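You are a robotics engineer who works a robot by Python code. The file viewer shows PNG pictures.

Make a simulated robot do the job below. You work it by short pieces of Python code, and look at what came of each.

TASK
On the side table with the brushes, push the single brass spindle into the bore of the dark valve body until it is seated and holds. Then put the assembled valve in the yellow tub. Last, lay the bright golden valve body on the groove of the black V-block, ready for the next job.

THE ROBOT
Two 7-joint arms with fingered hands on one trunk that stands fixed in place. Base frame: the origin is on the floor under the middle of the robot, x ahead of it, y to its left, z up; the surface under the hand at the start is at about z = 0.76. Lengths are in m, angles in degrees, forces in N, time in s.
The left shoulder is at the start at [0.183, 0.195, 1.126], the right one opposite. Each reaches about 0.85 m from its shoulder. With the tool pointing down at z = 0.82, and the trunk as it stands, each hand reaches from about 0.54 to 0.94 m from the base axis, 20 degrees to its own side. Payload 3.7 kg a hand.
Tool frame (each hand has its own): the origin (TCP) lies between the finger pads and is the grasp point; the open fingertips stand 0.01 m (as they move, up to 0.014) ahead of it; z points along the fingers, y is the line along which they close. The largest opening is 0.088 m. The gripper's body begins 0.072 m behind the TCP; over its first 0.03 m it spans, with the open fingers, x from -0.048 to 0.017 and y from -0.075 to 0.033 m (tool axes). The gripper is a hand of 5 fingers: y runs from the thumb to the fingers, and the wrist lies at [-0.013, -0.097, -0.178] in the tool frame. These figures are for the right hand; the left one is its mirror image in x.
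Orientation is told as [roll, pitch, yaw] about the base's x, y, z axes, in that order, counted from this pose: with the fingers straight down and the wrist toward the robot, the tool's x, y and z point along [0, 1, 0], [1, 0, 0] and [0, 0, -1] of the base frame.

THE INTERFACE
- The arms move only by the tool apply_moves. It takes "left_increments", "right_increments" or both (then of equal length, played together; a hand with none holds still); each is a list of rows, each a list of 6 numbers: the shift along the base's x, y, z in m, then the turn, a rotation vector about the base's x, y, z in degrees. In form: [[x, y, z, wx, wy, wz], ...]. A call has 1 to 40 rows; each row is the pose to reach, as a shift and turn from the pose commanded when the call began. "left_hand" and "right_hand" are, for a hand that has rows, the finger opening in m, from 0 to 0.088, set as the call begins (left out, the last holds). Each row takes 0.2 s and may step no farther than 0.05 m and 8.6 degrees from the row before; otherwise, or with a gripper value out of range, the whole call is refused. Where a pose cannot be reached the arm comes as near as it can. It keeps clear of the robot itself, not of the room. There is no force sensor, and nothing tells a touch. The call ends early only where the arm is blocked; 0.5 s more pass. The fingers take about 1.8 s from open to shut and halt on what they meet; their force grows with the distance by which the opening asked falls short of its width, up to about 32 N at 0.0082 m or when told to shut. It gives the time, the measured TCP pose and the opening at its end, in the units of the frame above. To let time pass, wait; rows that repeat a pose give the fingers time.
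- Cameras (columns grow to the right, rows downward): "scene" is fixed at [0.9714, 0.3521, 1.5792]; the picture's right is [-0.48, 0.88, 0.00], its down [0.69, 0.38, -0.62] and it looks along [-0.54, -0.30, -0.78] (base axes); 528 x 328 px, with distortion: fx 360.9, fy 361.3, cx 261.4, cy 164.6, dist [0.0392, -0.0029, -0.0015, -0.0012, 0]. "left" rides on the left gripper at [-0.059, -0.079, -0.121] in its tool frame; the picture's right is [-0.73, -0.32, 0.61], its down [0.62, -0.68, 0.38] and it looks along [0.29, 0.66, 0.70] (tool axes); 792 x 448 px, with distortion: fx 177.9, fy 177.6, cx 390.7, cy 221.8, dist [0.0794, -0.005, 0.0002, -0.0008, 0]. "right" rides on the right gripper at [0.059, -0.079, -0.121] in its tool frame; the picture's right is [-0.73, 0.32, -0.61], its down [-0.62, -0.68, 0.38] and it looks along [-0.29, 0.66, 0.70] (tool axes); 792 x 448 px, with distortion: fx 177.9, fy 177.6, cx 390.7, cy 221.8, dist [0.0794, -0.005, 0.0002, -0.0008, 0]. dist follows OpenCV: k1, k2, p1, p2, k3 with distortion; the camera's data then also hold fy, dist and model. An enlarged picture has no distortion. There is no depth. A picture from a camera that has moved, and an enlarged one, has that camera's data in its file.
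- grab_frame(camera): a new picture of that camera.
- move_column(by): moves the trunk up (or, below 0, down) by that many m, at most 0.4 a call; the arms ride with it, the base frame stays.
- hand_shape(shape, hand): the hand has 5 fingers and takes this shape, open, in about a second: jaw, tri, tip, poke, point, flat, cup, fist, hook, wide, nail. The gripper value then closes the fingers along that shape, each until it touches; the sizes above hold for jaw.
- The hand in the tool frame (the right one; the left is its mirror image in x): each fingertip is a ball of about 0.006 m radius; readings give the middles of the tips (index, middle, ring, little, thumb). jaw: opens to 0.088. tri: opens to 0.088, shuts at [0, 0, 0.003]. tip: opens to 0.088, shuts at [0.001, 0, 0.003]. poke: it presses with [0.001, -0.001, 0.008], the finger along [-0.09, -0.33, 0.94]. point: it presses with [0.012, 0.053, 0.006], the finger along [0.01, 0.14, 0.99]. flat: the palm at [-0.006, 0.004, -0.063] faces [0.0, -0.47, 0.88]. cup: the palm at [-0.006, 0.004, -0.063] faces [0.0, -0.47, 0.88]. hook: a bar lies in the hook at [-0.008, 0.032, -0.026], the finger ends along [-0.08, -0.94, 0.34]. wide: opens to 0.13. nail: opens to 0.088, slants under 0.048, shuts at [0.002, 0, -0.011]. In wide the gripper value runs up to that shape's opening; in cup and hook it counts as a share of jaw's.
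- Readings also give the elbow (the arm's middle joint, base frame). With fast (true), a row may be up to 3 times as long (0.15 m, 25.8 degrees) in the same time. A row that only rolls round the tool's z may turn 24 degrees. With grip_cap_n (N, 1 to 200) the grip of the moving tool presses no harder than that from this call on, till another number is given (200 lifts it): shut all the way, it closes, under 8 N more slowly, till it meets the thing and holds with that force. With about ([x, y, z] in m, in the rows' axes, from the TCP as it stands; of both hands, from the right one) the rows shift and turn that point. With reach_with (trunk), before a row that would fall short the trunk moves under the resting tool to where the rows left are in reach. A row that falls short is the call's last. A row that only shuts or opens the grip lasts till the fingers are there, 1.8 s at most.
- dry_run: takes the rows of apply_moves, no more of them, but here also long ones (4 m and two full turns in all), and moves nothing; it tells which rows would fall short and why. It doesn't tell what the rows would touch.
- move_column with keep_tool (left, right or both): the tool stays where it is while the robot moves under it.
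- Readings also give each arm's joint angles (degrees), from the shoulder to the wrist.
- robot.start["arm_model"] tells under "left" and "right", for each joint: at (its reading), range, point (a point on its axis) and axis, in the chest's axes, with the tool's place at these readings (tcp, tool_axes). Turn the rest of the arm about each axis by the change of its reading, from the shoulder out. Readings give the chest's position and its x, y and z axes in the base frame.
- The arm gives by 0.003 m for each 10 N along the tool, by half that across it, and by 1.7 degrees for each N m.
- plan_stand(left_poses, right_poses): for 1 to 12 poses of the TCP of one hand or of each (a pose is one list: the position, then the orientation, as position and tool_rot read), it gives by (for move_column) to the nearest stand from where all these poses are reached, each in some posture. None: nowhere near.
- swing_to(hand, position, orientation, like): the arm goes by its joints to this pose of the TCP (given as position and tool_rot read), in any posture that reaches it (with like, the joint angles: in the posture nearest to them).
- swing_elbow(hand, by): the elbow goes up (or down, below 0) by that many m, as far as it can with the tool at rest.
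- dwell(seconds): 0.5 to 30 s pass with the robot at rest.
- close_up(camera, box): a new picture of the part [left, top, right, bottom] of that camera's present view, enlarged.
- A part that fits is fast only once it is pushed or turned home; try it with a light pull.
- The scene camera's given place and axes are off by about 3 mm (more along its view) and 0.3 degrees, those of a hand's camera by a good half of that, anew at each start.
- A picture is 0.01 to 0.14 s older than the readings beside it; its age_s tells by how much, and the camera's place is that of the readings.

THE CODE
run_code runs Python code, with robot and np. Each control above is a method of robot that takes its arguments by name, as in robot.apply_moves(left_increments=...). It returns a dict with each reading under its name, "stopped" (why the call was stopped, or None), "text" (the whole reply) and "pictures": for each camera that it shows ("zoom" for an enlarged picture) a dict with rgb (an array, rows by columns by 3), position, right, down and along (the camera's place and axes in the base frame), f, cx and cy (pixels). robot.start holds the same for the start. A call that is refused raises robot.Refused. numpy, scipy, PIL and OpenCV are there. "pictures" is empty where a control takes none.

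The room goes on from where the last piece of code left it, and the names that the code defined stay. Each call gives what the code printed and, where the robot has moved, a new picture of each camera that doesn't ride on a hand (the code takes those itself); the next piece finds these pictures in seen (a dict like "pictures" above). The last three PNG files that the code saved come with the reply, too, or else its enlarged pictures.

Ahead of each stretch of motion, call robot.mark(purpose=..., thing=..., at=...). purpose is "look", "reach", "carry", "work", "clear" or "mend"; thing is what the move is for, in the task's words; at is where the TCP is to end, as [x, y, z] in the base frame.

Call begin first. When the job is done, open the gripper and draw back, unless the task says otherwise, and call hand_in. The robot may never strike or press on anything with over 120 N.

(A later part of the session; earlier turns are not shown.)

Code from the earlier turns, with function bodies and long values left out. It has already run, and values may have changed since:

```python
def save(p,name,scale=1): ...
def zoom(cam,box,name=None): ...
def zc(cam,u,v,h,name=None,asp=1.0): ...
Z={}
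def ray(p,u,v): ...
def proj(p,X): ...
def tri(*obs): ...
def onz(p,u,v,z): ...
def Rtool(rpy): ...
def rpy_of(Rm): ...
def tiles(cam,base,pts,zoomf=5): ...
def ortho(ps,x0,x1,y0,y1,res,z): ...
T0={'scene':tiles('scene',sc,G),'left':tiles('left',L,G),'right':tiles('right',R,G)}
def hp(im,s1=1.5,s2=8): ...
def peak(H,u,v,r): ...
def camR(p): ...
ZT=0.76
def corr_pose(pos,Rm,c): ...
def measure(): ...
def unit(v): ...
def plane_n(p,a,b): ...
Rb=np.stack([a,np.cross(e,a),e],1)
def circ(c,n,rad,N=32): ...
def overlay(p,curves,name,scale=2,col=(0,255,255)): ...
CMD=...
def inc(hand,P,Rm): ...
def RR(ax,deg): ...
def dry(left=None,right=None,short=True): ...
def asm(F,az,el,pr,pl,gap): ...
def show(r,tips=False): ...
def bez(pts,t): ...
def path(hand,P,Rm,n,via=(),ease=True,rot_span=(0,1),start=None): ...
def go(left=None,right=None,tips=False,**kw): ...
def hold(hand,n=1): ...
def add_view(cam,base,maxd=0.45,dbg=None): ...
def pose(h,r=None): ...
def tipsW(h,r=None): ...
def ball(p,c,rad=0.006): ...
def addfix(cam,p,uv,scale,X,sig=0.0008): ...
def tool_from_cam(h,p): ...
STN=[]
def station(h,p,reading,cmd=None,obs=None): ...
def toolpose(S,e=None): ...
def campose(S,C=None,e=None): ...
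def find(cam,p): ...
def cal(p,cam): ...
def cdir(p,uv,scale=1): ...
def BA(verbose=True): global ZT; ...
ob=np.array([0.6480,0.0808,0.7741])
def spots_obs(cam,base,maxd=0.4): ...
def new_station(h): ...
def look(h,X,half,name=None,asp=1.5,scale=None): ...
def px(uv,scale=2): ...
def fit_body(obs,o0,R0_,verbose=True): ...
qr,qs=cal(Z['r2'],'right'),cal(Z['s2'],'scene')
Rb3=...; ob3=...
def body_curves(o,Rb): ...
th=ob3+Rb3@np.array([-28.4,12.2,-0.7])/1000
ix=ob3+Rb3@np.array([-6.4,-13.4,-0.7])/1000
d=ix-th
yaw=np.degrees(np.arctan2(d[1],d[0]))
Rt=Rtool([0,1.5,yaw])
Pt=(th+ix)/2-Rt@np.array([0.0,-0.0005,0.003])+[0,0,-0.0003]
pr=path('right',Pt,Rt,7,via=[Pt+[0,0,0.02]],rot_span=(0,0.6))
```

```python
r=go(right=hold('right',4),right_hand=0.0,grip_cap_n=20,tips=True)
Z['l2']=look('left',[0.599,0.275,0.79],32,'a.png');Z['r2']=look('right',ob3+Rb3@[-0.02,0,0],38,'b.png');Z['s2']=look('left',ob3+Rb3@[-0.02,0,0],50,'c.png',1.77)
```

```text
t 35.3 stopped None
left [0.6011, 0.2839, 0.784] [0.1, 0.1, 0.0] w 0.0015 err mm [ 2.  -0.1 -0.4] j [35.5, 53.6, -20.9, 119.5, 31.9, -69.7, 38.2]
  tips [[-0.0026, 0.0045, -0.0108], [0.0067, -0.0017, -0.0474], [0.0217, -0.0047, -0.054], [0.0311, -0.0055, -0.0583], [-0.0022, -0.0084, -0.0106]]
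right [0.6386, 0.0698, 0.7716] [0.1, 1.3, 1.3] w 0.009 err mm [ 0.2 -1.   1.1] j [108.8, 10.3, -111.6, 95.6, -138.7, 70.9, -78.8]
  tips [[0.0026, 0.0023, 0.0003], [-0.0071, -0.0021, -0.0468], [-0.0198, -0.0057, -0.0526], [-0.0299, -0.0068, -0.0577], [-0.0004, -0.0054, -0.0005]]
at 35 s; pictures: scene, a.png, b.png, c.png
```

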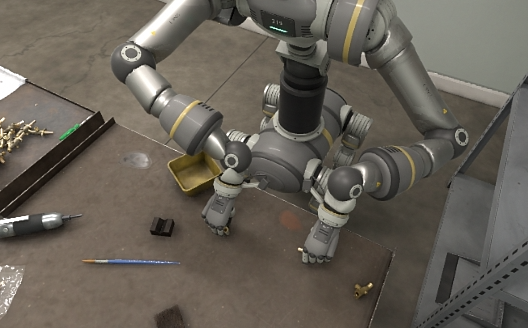

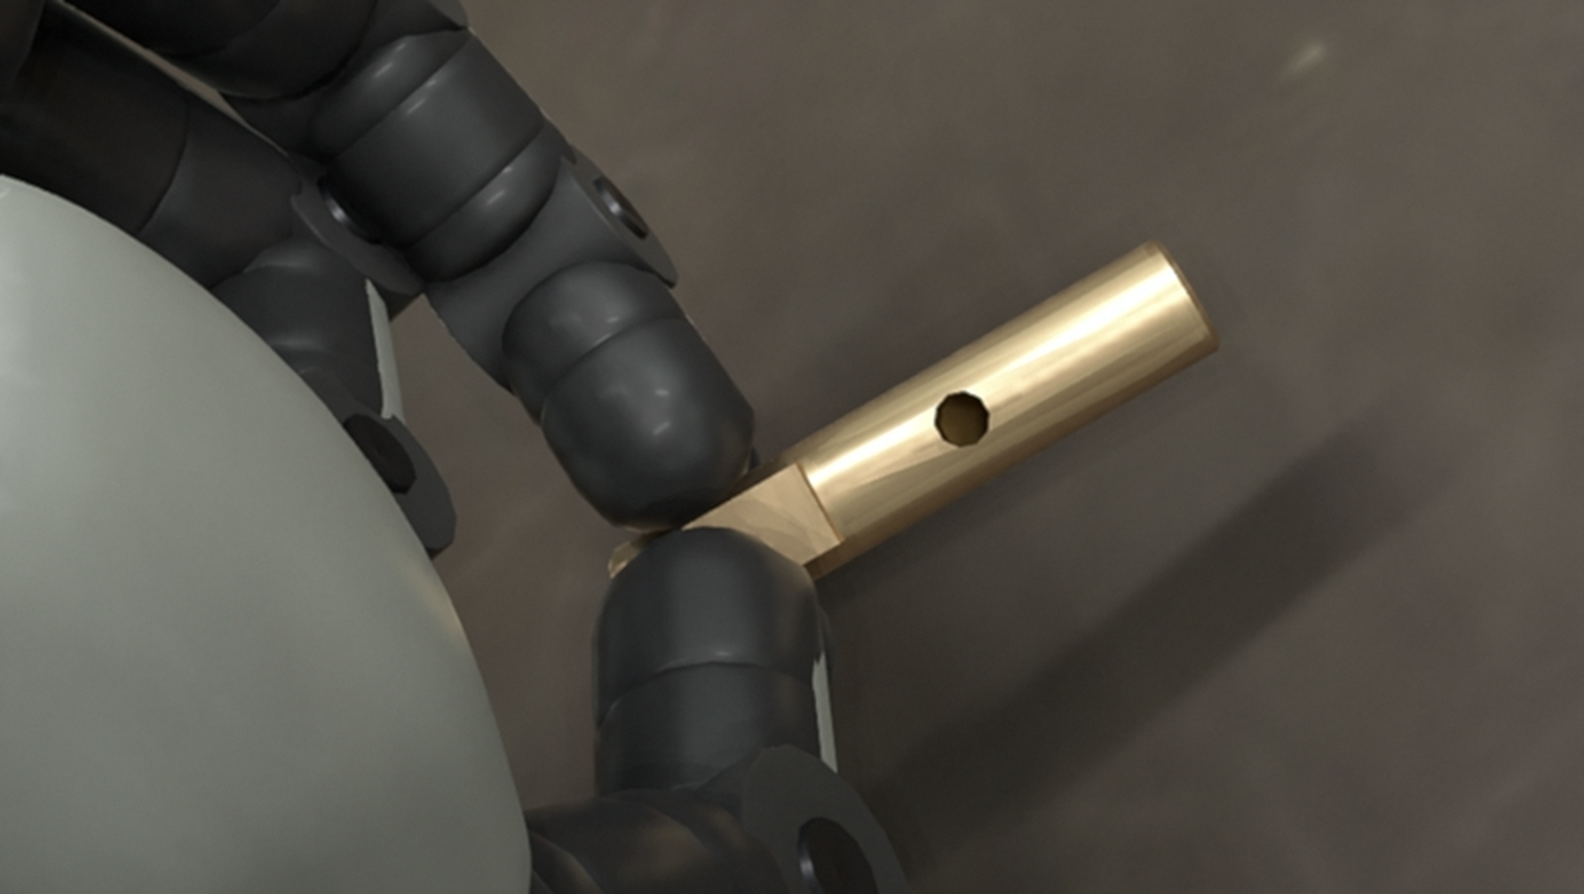

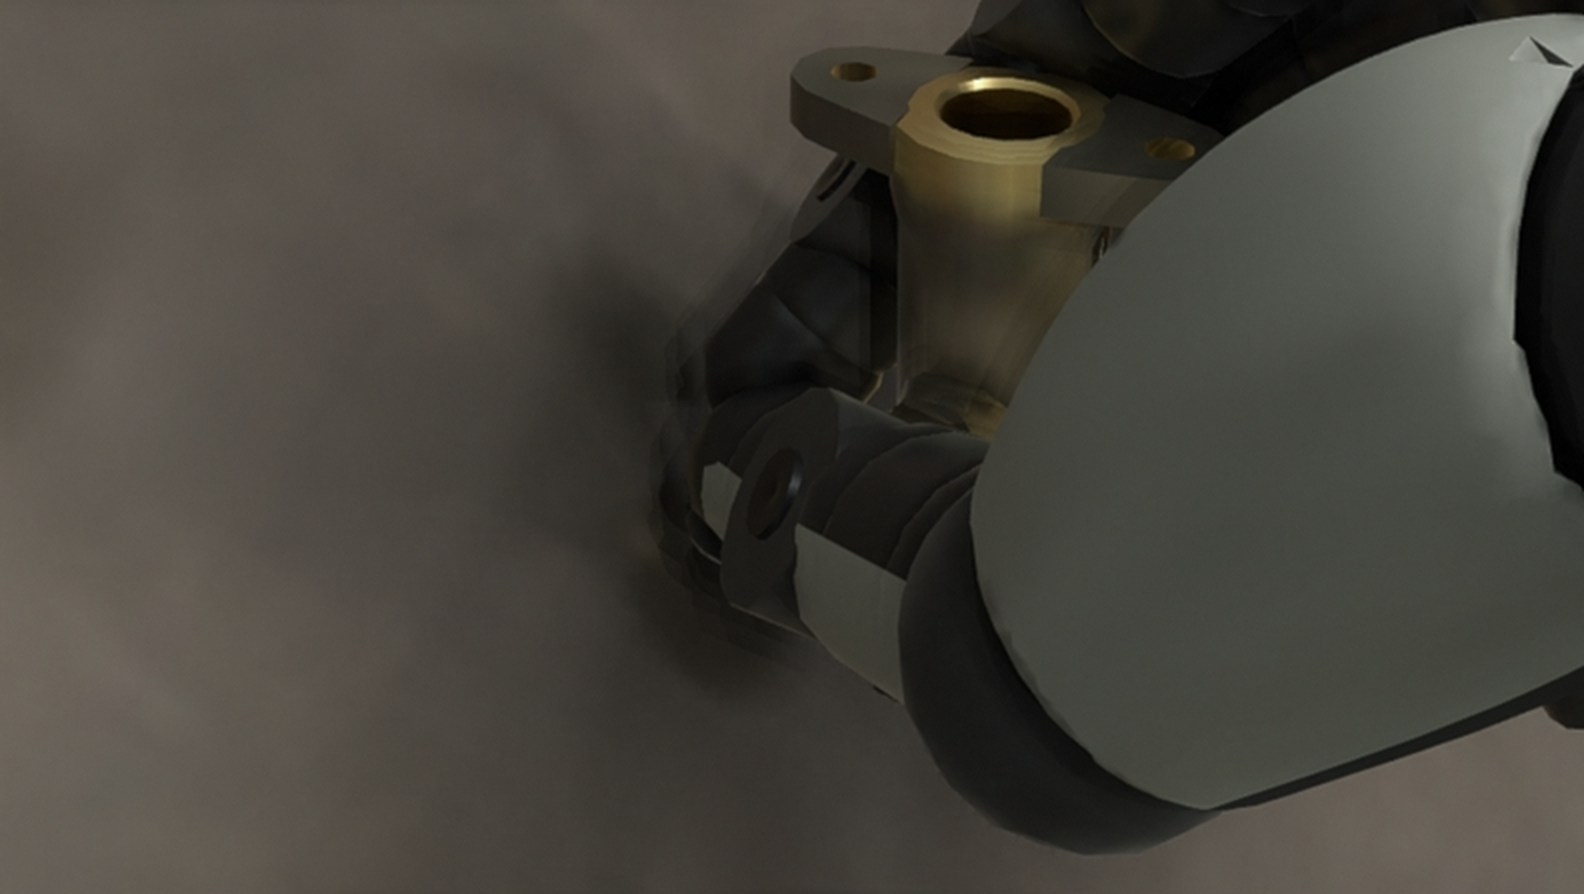

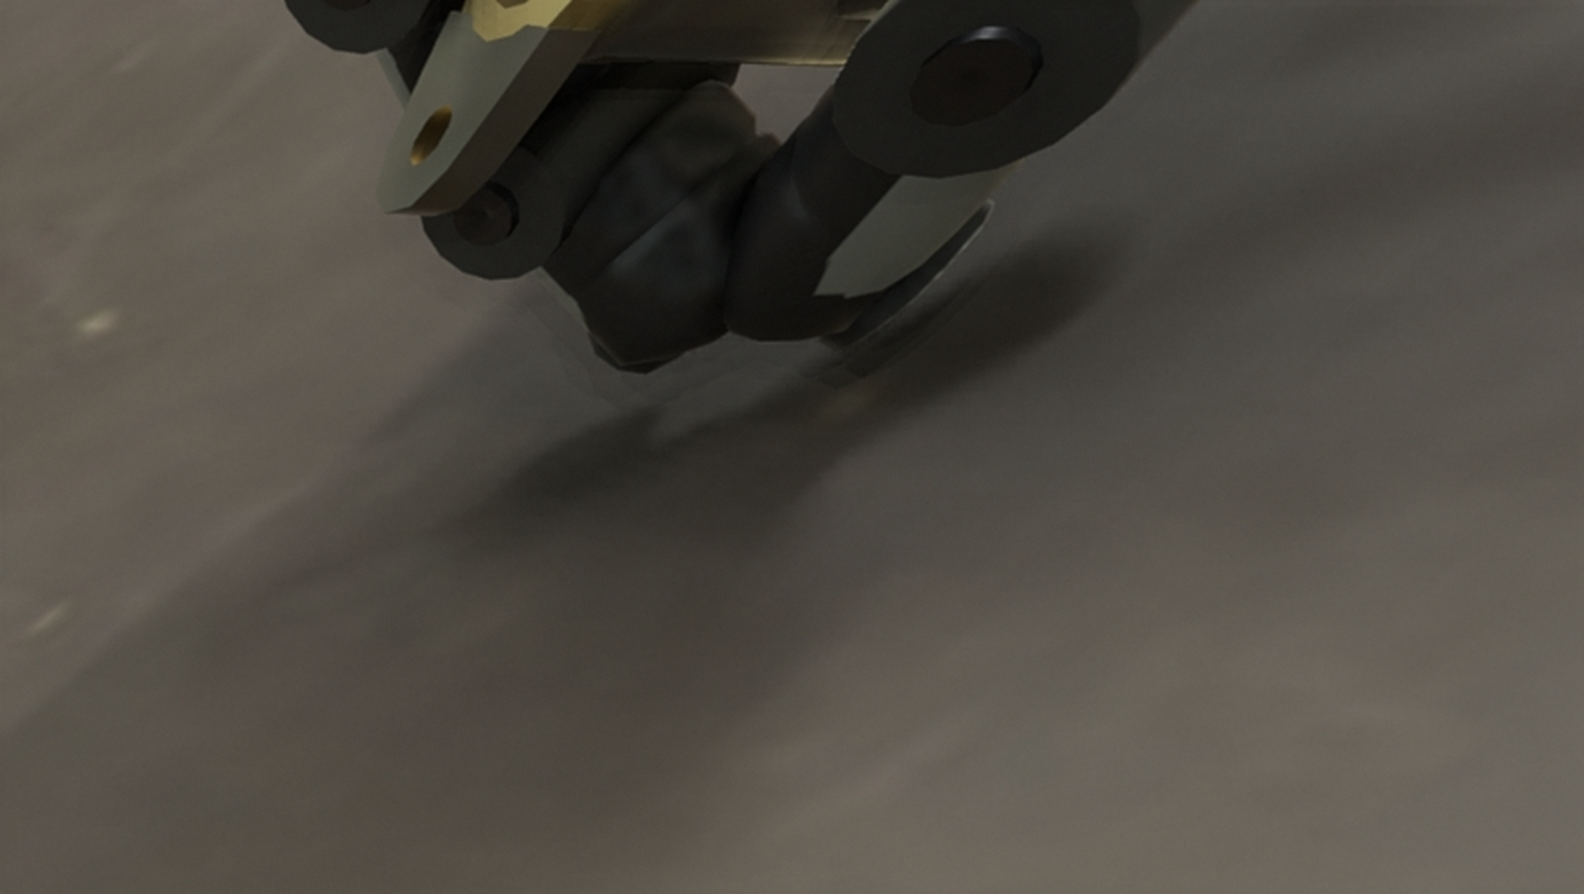

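```python
Xb=np.array([0.638,0.072,0.79])
Z['s3']=look('scene',Xb,20,'a.png');Z['r3']=look('right',Xb,50,'b.png');Z['l3']=look('left',Xb,62,'c.png',1.77)
```

```text
left not in view 651.4517455761656 -17.782171437380327
at 35 s; pictures: a.png, b.png
```

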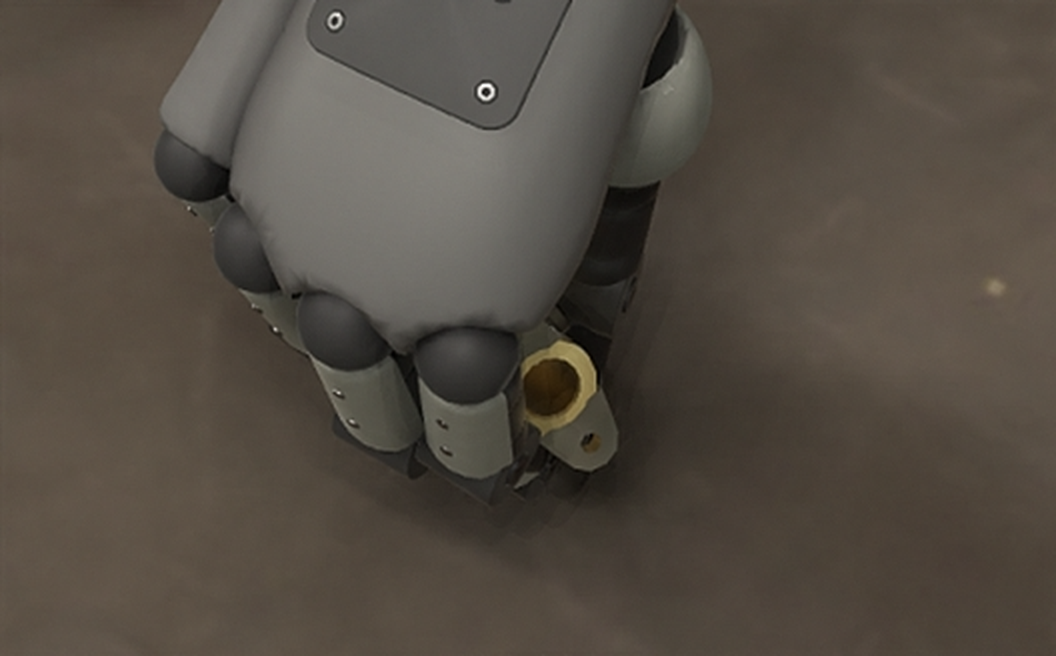

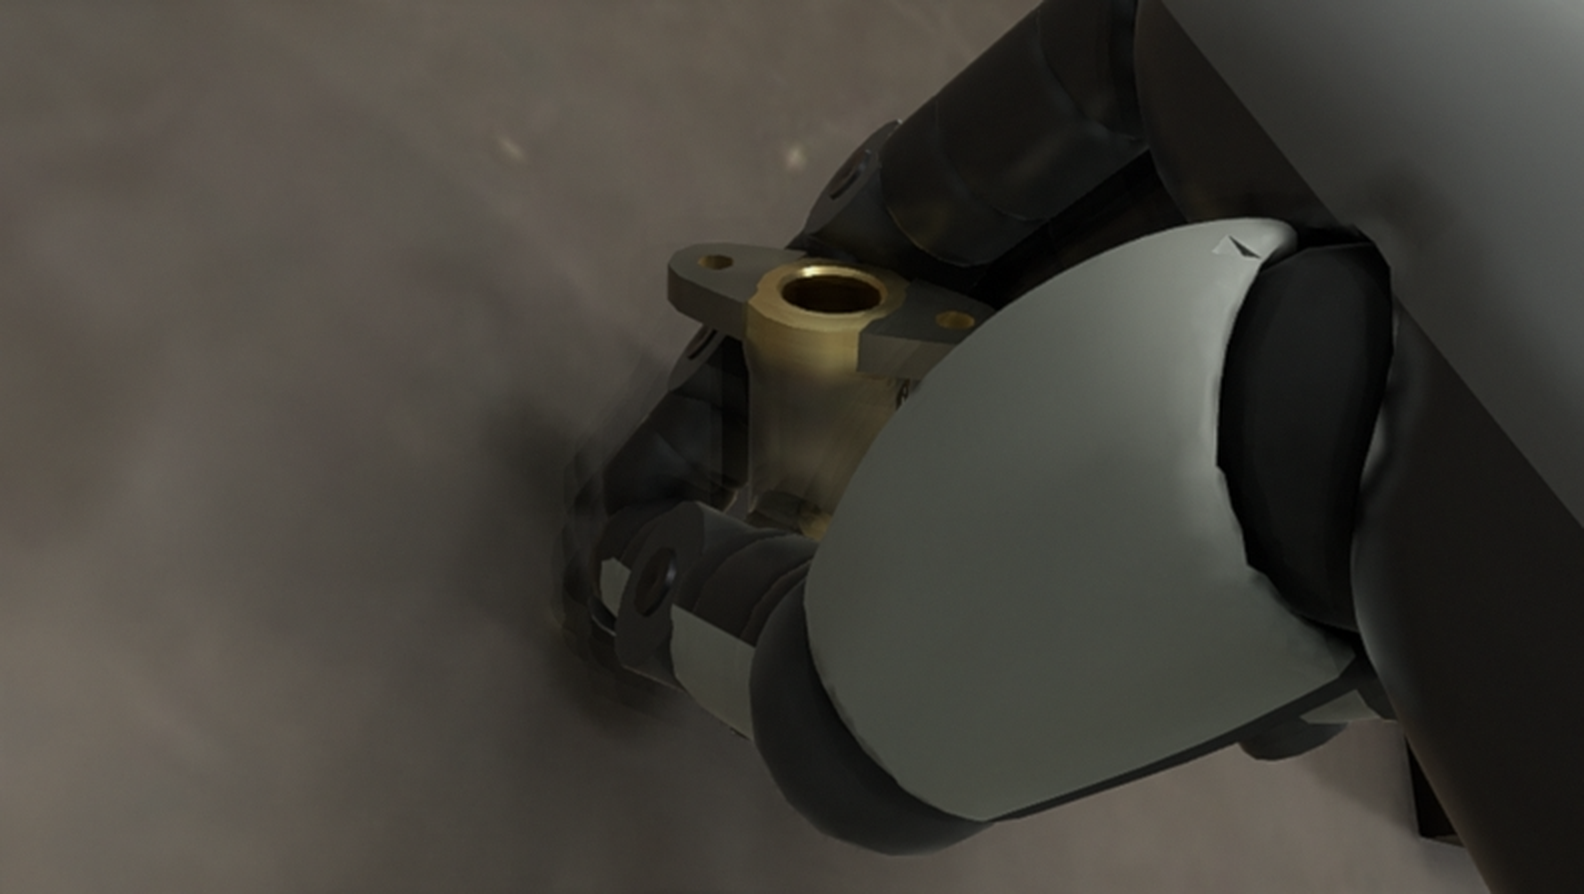

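```python
R=new_station('right');BA(False);iR=len(STN)-1
qr,qs=cal(Z['r2'],'right'),cal(Z['s3'],'scene')
el_,r1=tri((qr,*px((853,71))),(qs,*px((591,442))));bo,r2=tri((qr,*px((1006,109))),(qs,*px((551,385))));print(el_,r1,bo,r2)
e=unit(bo-el_);a0=unit(qs['position']-bo);a0=unit(a0-e*(e@a0))
o4,R4=fit_body([(qr,'el',(853,71),2),(qr,'eu',(1170,148),2),(qr,'bore',(1006,109),2),(qs,'el',(591,442),2),(qs,'bore',(551,385),2)],bo,np.stack([a0,np.cross(e,a0),e],1))
# turn about the ear line until the barrel's outline fits
best=[]
n=plane_n(qr,px((1006,109)),px((1008,300)))
for ang in np.arange(-40,41,5):
    Rr=RR(R4[:,2],ang)@R4;c=proj(qr,circ(o4,Rr[:,0],0.0045))*2;best.append((ang,np.ptp(c[:,1]).round(1),(n@Rr[:,0]).round(3)))
print(best)
Z['r4']=look('right',o4,16,'b.png');Z['s4']=look('scene',o4,9,'c.png')
print(o4,R4)
overlay(qr,body_curves(o4,R4),'a.png')
```

```text
right 6 spots
[0.6482 0.0874 0.7899] [0.0244 0.0244] [0.6469 0.0804 0.7987] [0.0048 0.0048]
res mm [ 0.01  0.    0.01  0.03 -0.03 -0.04 -0.03 -0.06  0.02  0.06]
[(np.int64(-40), np.float64(63.7), np.float64(-0.351)), (np.int64(-35), np.float64(54.2), np.float64(-0.325)), (np.int64(-30), np.float64(45.2), np.float64(-0.296)), (np.int64(-25), np.float64(37.4), np.float64(-0.265)), (np.int64(-20), np.float64(32.3), np.float64(-0.232)), (np.int64(-15), np.float64(31.2), np.float64(-0.197)), (np.int64(-10), np.float64(34.7), np.float64(-0.161)), (np.int64(-5), np.float64(41.4), np.float64(-0.123)), (np.int64(0), np.float64(49.9), np.float64(-0.085)), (np.int64(5), np.float64(59.3), np.float64(-0.046)), (np.int64(10), np.float64(69.0), np.float64(-0.006)), (np.int64(15), np.float64(78.7), np.float64(0.033)), (np.int64(20), np.float64(87.8), np.float64(0.073)), (np.int64(25), np.float64(96.6), np.float64(0.111)), (np.int64(30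), np.float64(105.2), np.float64(0.149)), (np.int64(35), np.float64(112.7), np.float64(0.186)), (np.int64(40), np.float64(119.7), np.float64(0.221))]
[0.6469 0.0804 0.7987] [[ 0.4772 -0.8707 -0.119 ]
 [ 0.6469  0.4397 -0.6231]
 [ 0.5949  0.2203  0.773 ]]
at 35 s; pictures: b.png, c.png, a.png
```

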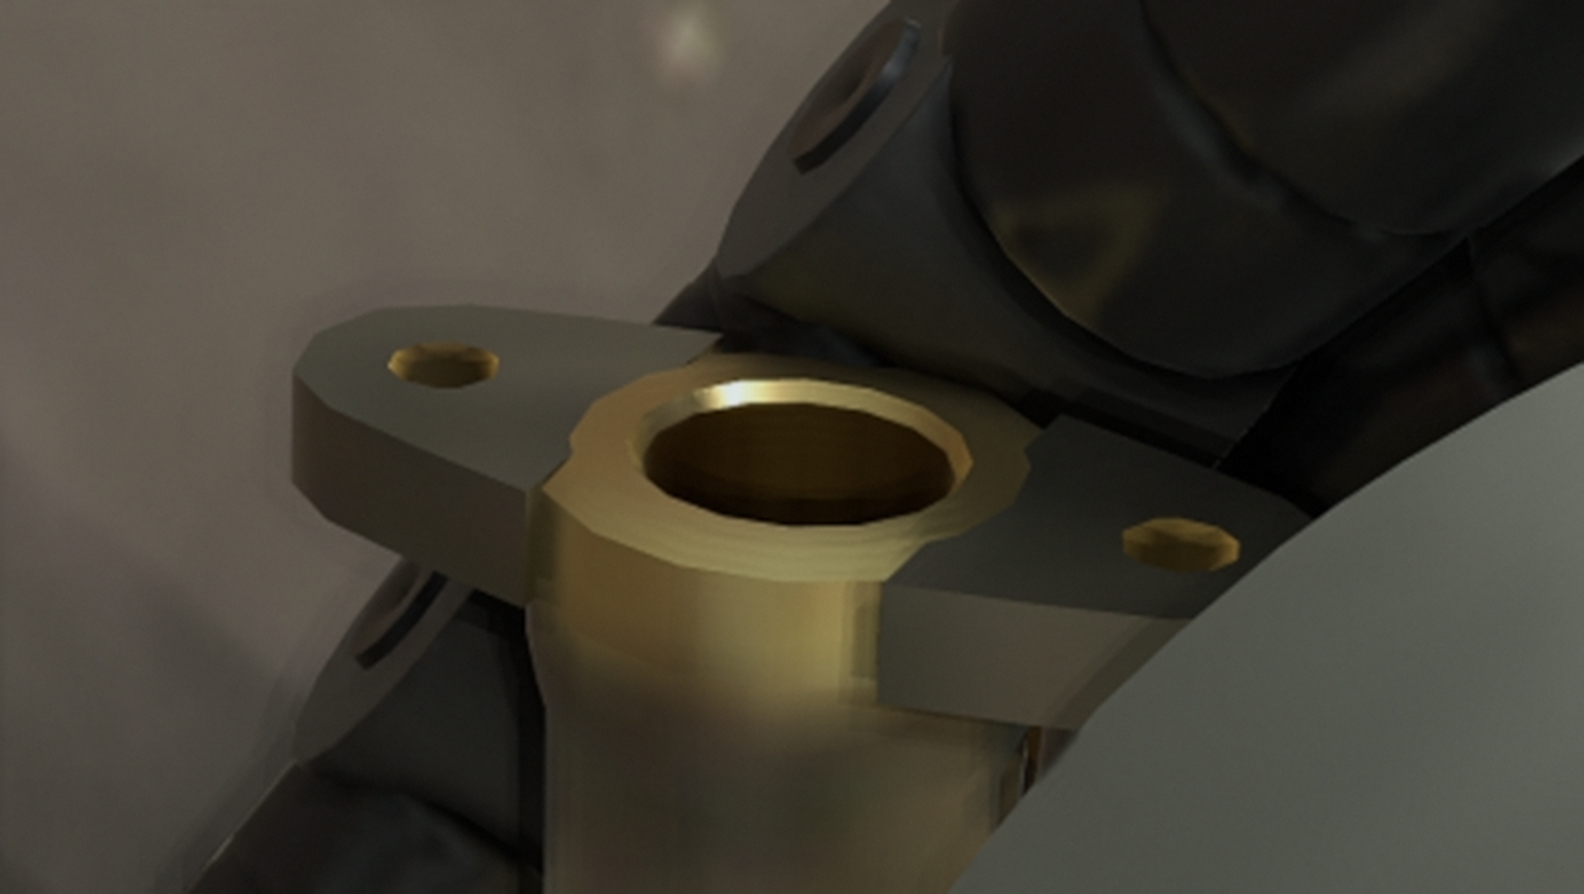

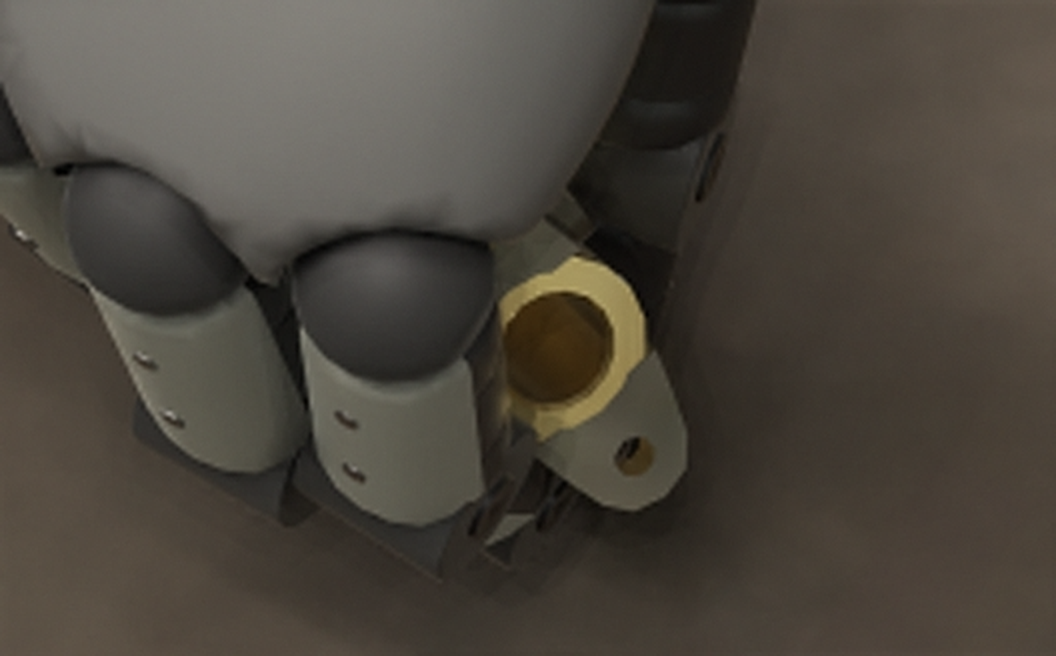

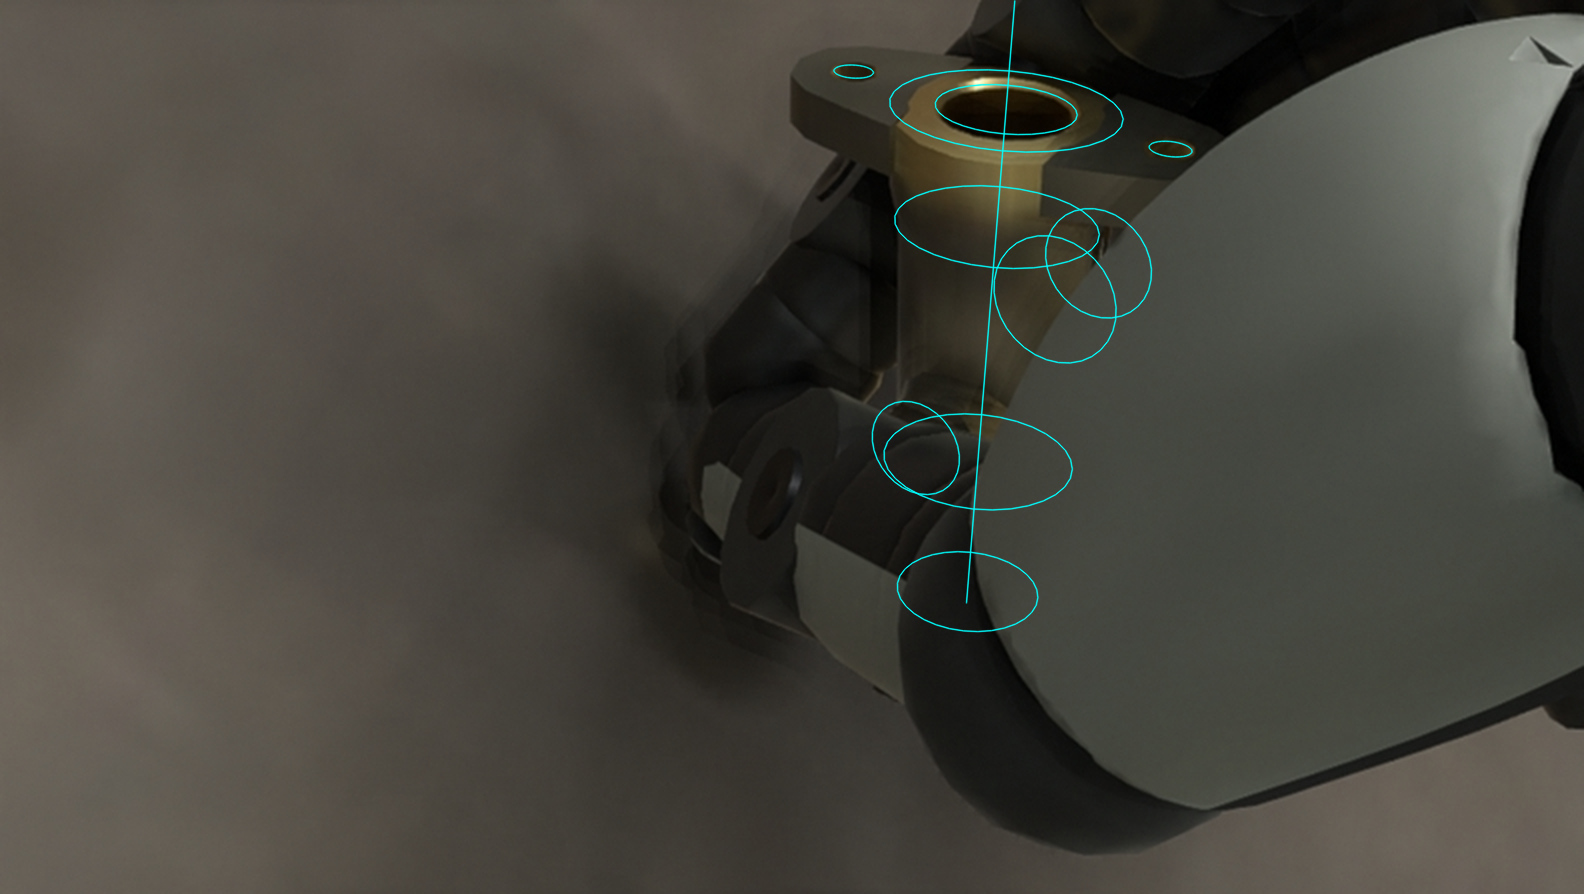

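```python
Z['w1']=zoom('scene',[190,140,300,215]);Z['w2']=zoom('scene',[285,150,385,240])
def hand_curves(h,P,Rm):
    s=1 if h=='right' else -1;m=np.array([s,1,1])
    ax=np.array([0,0.602,0.799]);w=np.array([-0.013,-0.097,-0.178])
    cs=[P+(circ(w+ax*t,ax,rad)*m)@Rm.T for t,rad in[(0.055,0.04),(0.085,0.036)]]
    return cs,[(P+Rm@(w*m),0.042),(P+Rm@(np.array([0.059,-0.079,-0.121])*m),0.004)]
for k,h,n in[('w1','right','a.png'),('w2','left','b.png')]:
    q=cal(Z[k],'scene');cs,bs=hand_curves(h,*CMD[h]);overlay(q,cs+[ball(q,c,rad) for c,rad in bs],n,3)
# tub rim corners from the mosaics of the scene and right cameras
def from_ortho(cam,u,v):
    p=T0[cam][0];uv=proj(p,[0.85-0.0004*v,0.47-0.0004*u,0.76]);return (cal(p,cam),*uv)
for n,a,b,c in[('far',(1428,667),(1338,558),(1462,529)),('left',(1293,918),(1186,828),(1314,785))]:
    print(n,*tri(from_ortho('scene',*a),from_ortho('right',*b),from_ortho('left',*c)))
```

```text
far [ 0.6088 -0.0676  0.8084] [1.5045 0.6328 0.9927]
left [ 0.5169 -0.0156  0.81  ] [0.7623 0.7848 0.8755]
at 35 s; pictures: a.png, b.png
```

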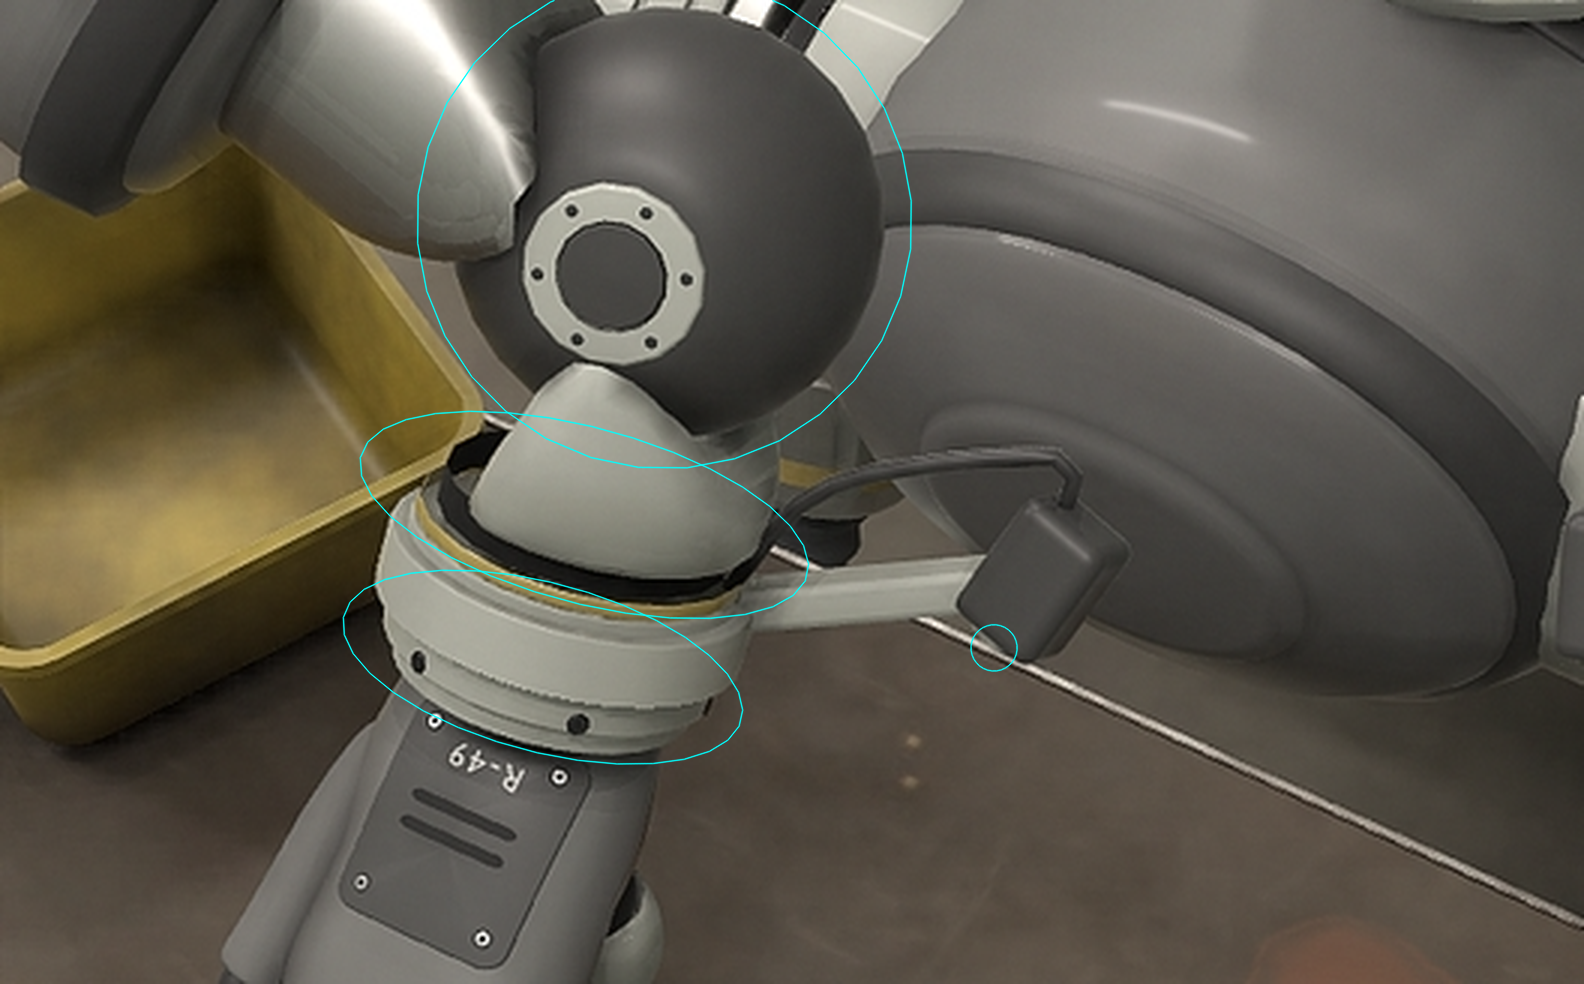

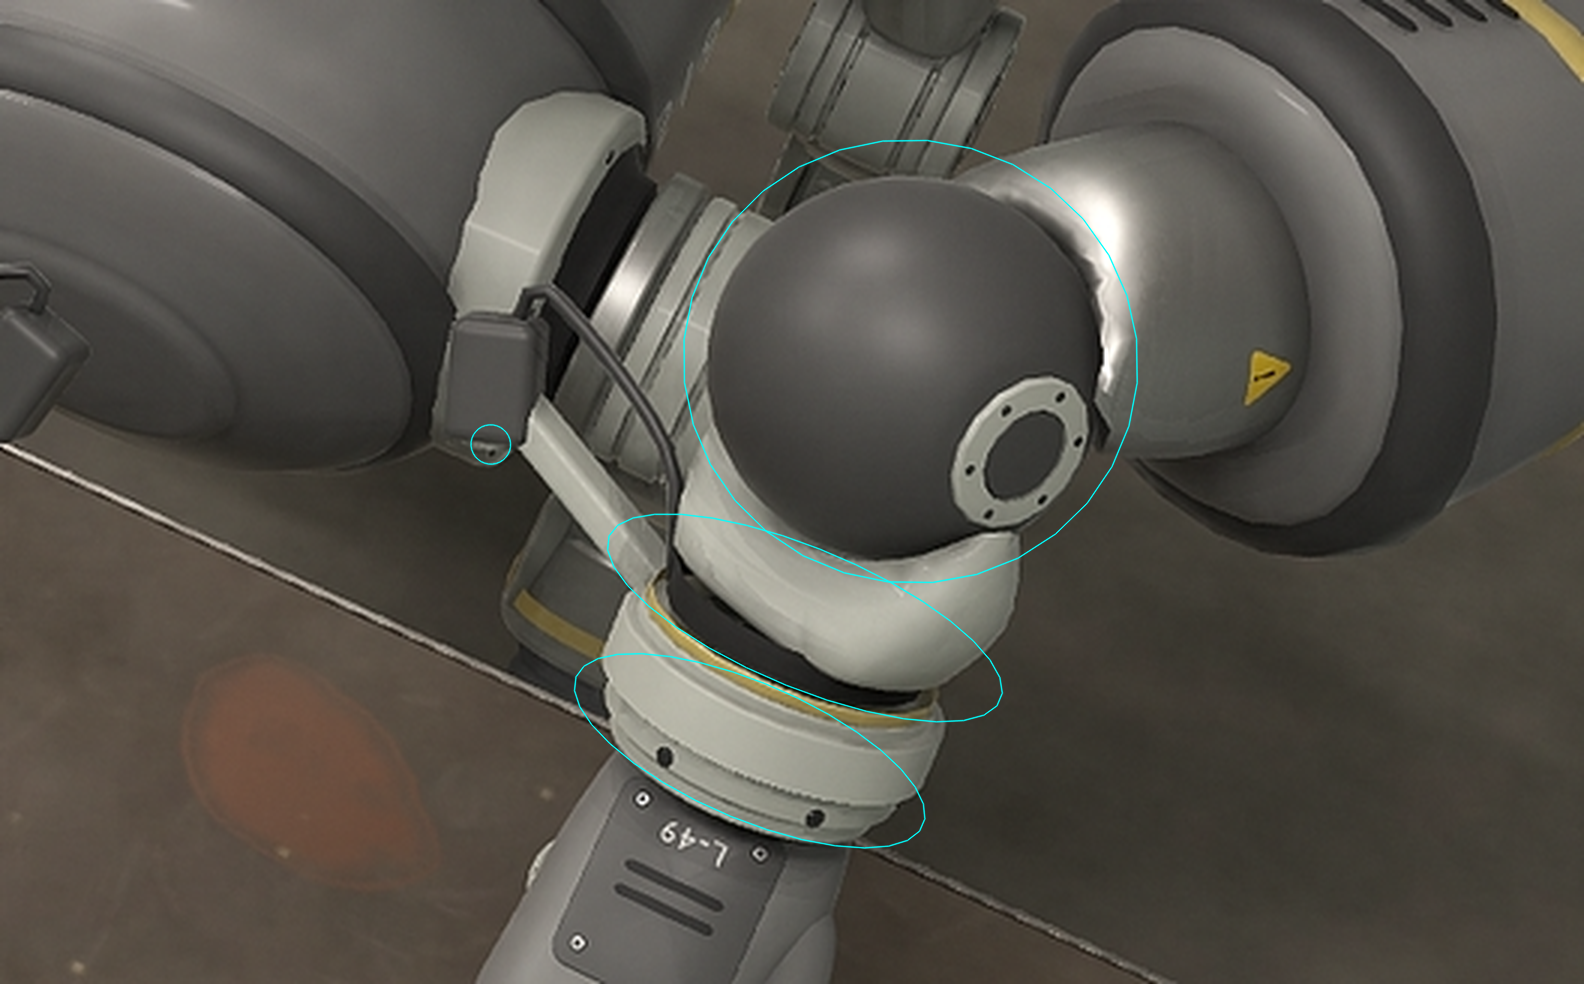

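```python
Pd=np.array([0.628,0.118,0.7705]);Rd=Rtool([0,1.5,30])
robot.mark(purpose='mend',thing='dark valve body',at=[float(x) for x in Pd])
P0=CMD['right'][0]
pr=path('right',Pd,Rd,10,via=[(P0+Pd)/2+[0,0,0.012]])
dry(right=pr)
r=go(right=pr,tips=True)
Z['r3']=look('right',Pd+[0,0,0.015],50,'a.png')
r=go(right=hold('right',2),right_hand=0.042,tips=True)
Z['r3']=look('right',Pd+[0,0,0.005],50,'b.png');Z['s3']=look('scene',Pd,20,'c.png')
```

```text
every row is in reach
t 37.8 stopped None
left [0.6011, 0.2839, 0.784] [0.1, 0.1, 0.0] w 0.0015 err mm [ 2.  -0.1 -0.4] j [35.5, 53.6, -20.9, 119.5, 31.9, -69.7, 38.2]
  tips [[-0.0026, 0.0045, -0.0108], [0.0067, -0.0017, -0.0474], [0.0217, -0.0047, -0.054], [0.0311, -0.0055, -0.0583], [-0.0032, -0.0103, -0.0111]]
right [0.6286, 0.1172, 0.7709] [0.0, 1.3, 30.1] w 0.0054 err mm [ 0.6 -0.8  0.4] j [110.8, 8.4, -113.9, 93.1, -136.5, 51.7, -101.6]
  tips [[0.0023, 0.0046, 0.0014], [-0.0069, -0.0021, -0.0499], [-0.0219, -0.0042, -0.0542], [-0.031, -0.0053, -0.0591], [0.0013, -0.0032, -0.0003]]
t 39.8 stopped None
left [0.6011, 0.2839, 0.784] [0.1, 0.1, 0.0] w 0.0011 err mm [ 2.  -0.1 -0.4] j [35.5, 53.6, -20.9, 119.5, 31.9, -69.7, 38.2]
  tips [[-0.0026, 0.0045, -0.0108], [0.0067, -0.0017, -0.0474], [0.0217, -0.0047, -0.054], [0.0311, -0.0055, -0.0583], [-0.0014, -0.0094, -0.0115]]
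right [0.6291, 0.1171, 0.7708] [0.0, 1.3, 30.1] w 0.0418 err mm [ 1.1 -0.9  0.3] j [110.8, 8.4, -113.9, 93.0, -136.5, 51.7, -101.6]
  tips [[0.0003, 0.0263, 0.0031], [-0.0069, -0.0033, -0.0398], [-0.0217, -0.0056, -0.0464], [-0.0296, -0.007, -0.0518], [-0.0003, -0.0279, 0.0018]]
at 40 s; pictures: scene, a.png, b.png, c.png
```

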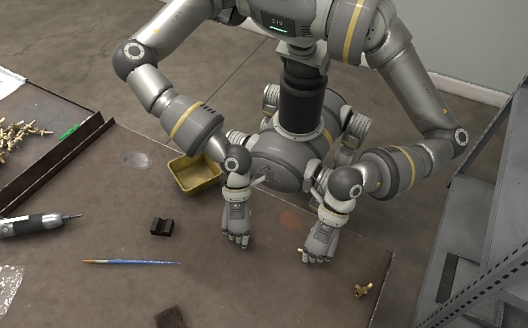

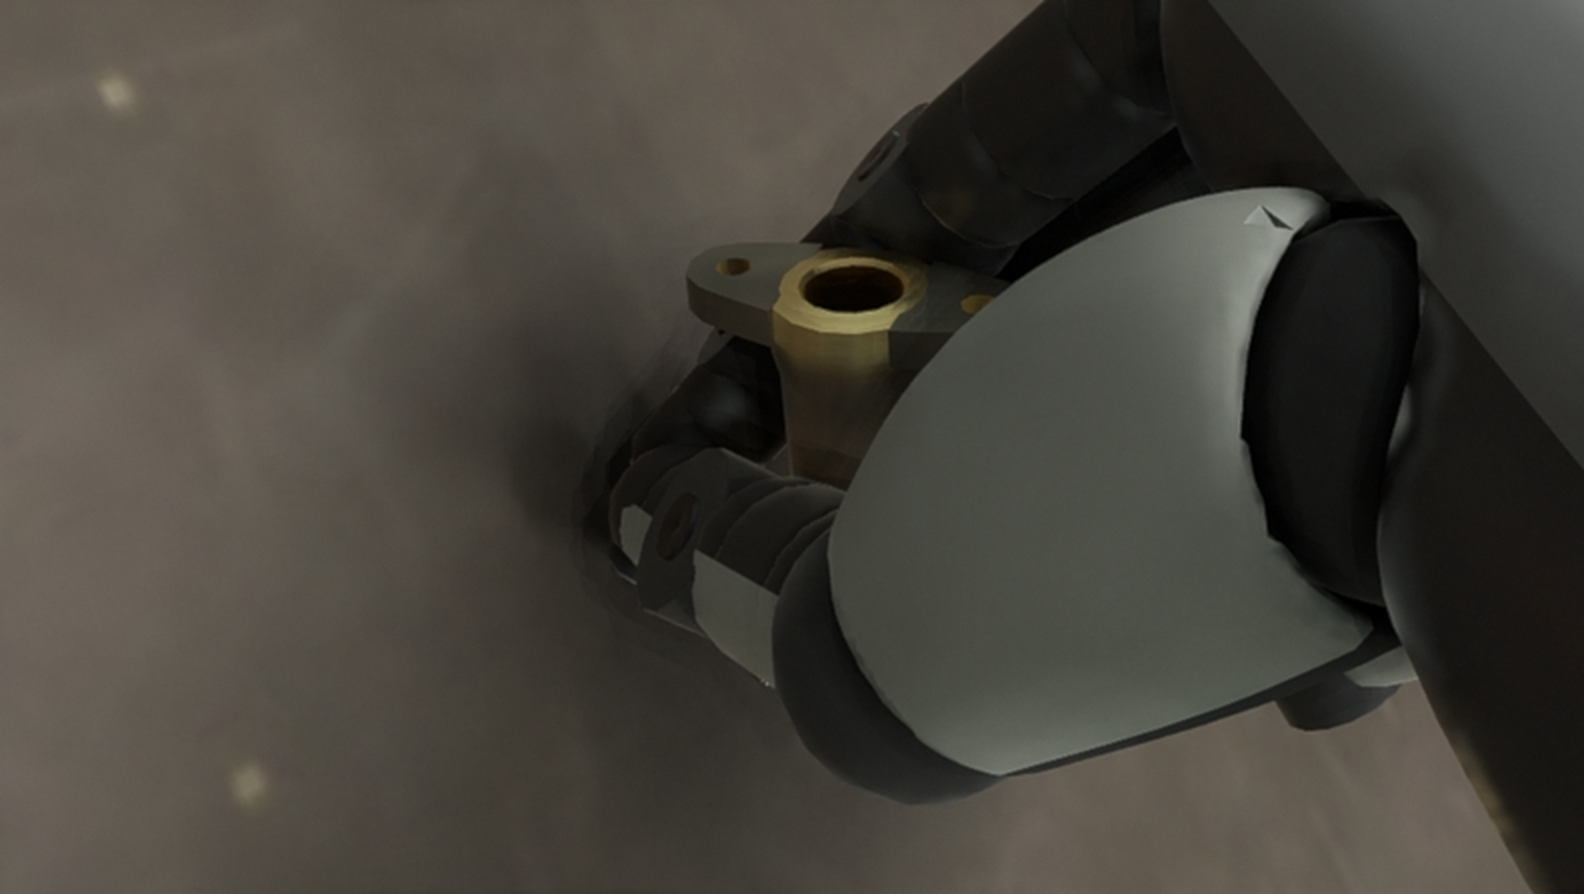

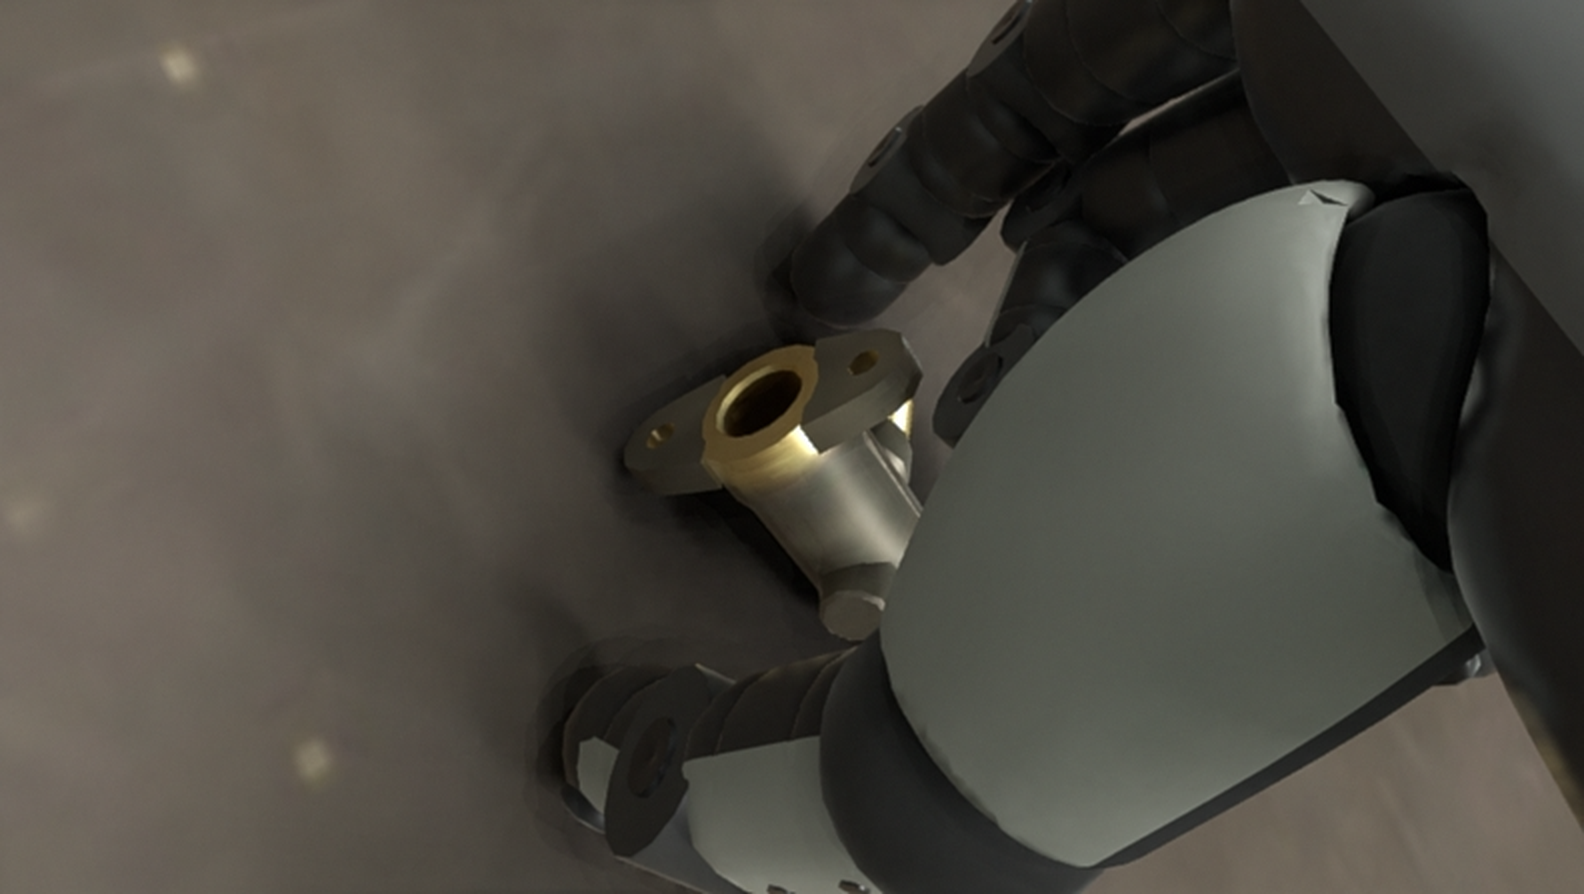

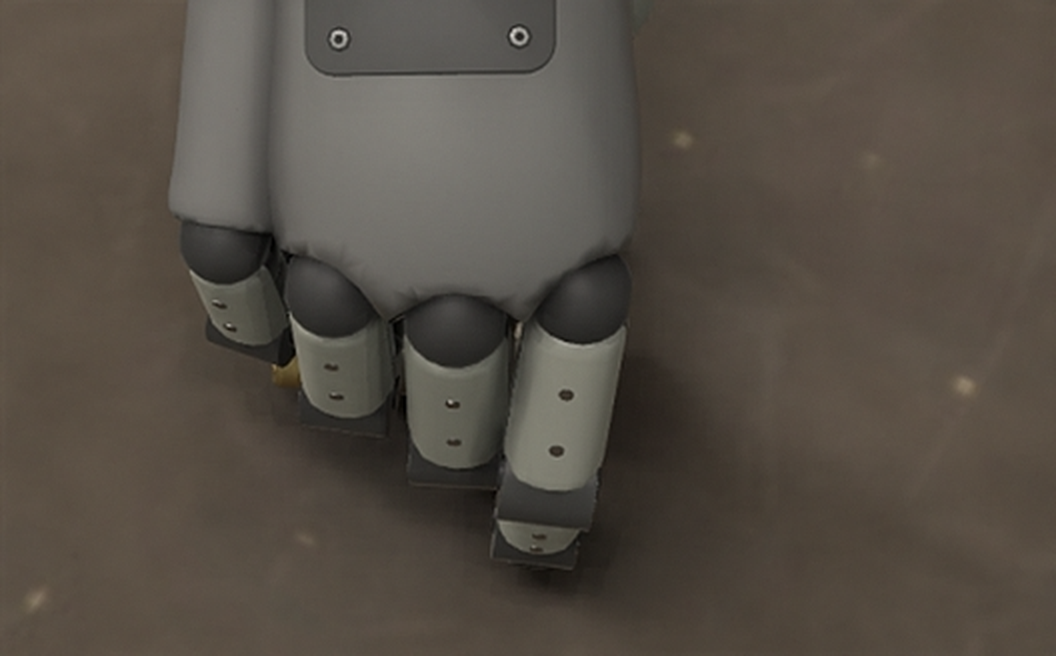

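```python
Z['r4']=look('right',[0.63,0.115,0.772],28,'a.png');Z['l4']=look('left',[0.632,0.112,0.772],50,'b.png',1.77);Z['l5']=look('left',[0.599,0.275,0.79],32,'c.png')
qr=cal(Z['r3'],'right')
o5,R5=fit_body([(qr,'el',(660,436),2),(qr,'eu',(863,362),2),(qr,'bore',(761,403),2),(qr,'boss',(853,617),2)],np.array([0.628,0.127,0.7737]),RR([0,0,1],55)@Rb3)
print(o5,R5,np.degrees(np.arctan2(R5[1,0],R5[0,0])),np.degrees(np.arcsin(R5[2,0])))
```

```text
res mm [ 0.07  0.1   0.08  0.09 -0.15 -0.18 -0.   -0.  ]
[0.6276 0.1239 0.775 ] [[-0.3984 -0.8248  0.4012]
 [ 0.8769 -0.4708 -0.0972]
 [ 0.2691  0.3131  0.9108]] 114.43190908996415 15.610133137136609
at 40 s; pictures: a.png, b.png, c.png
```

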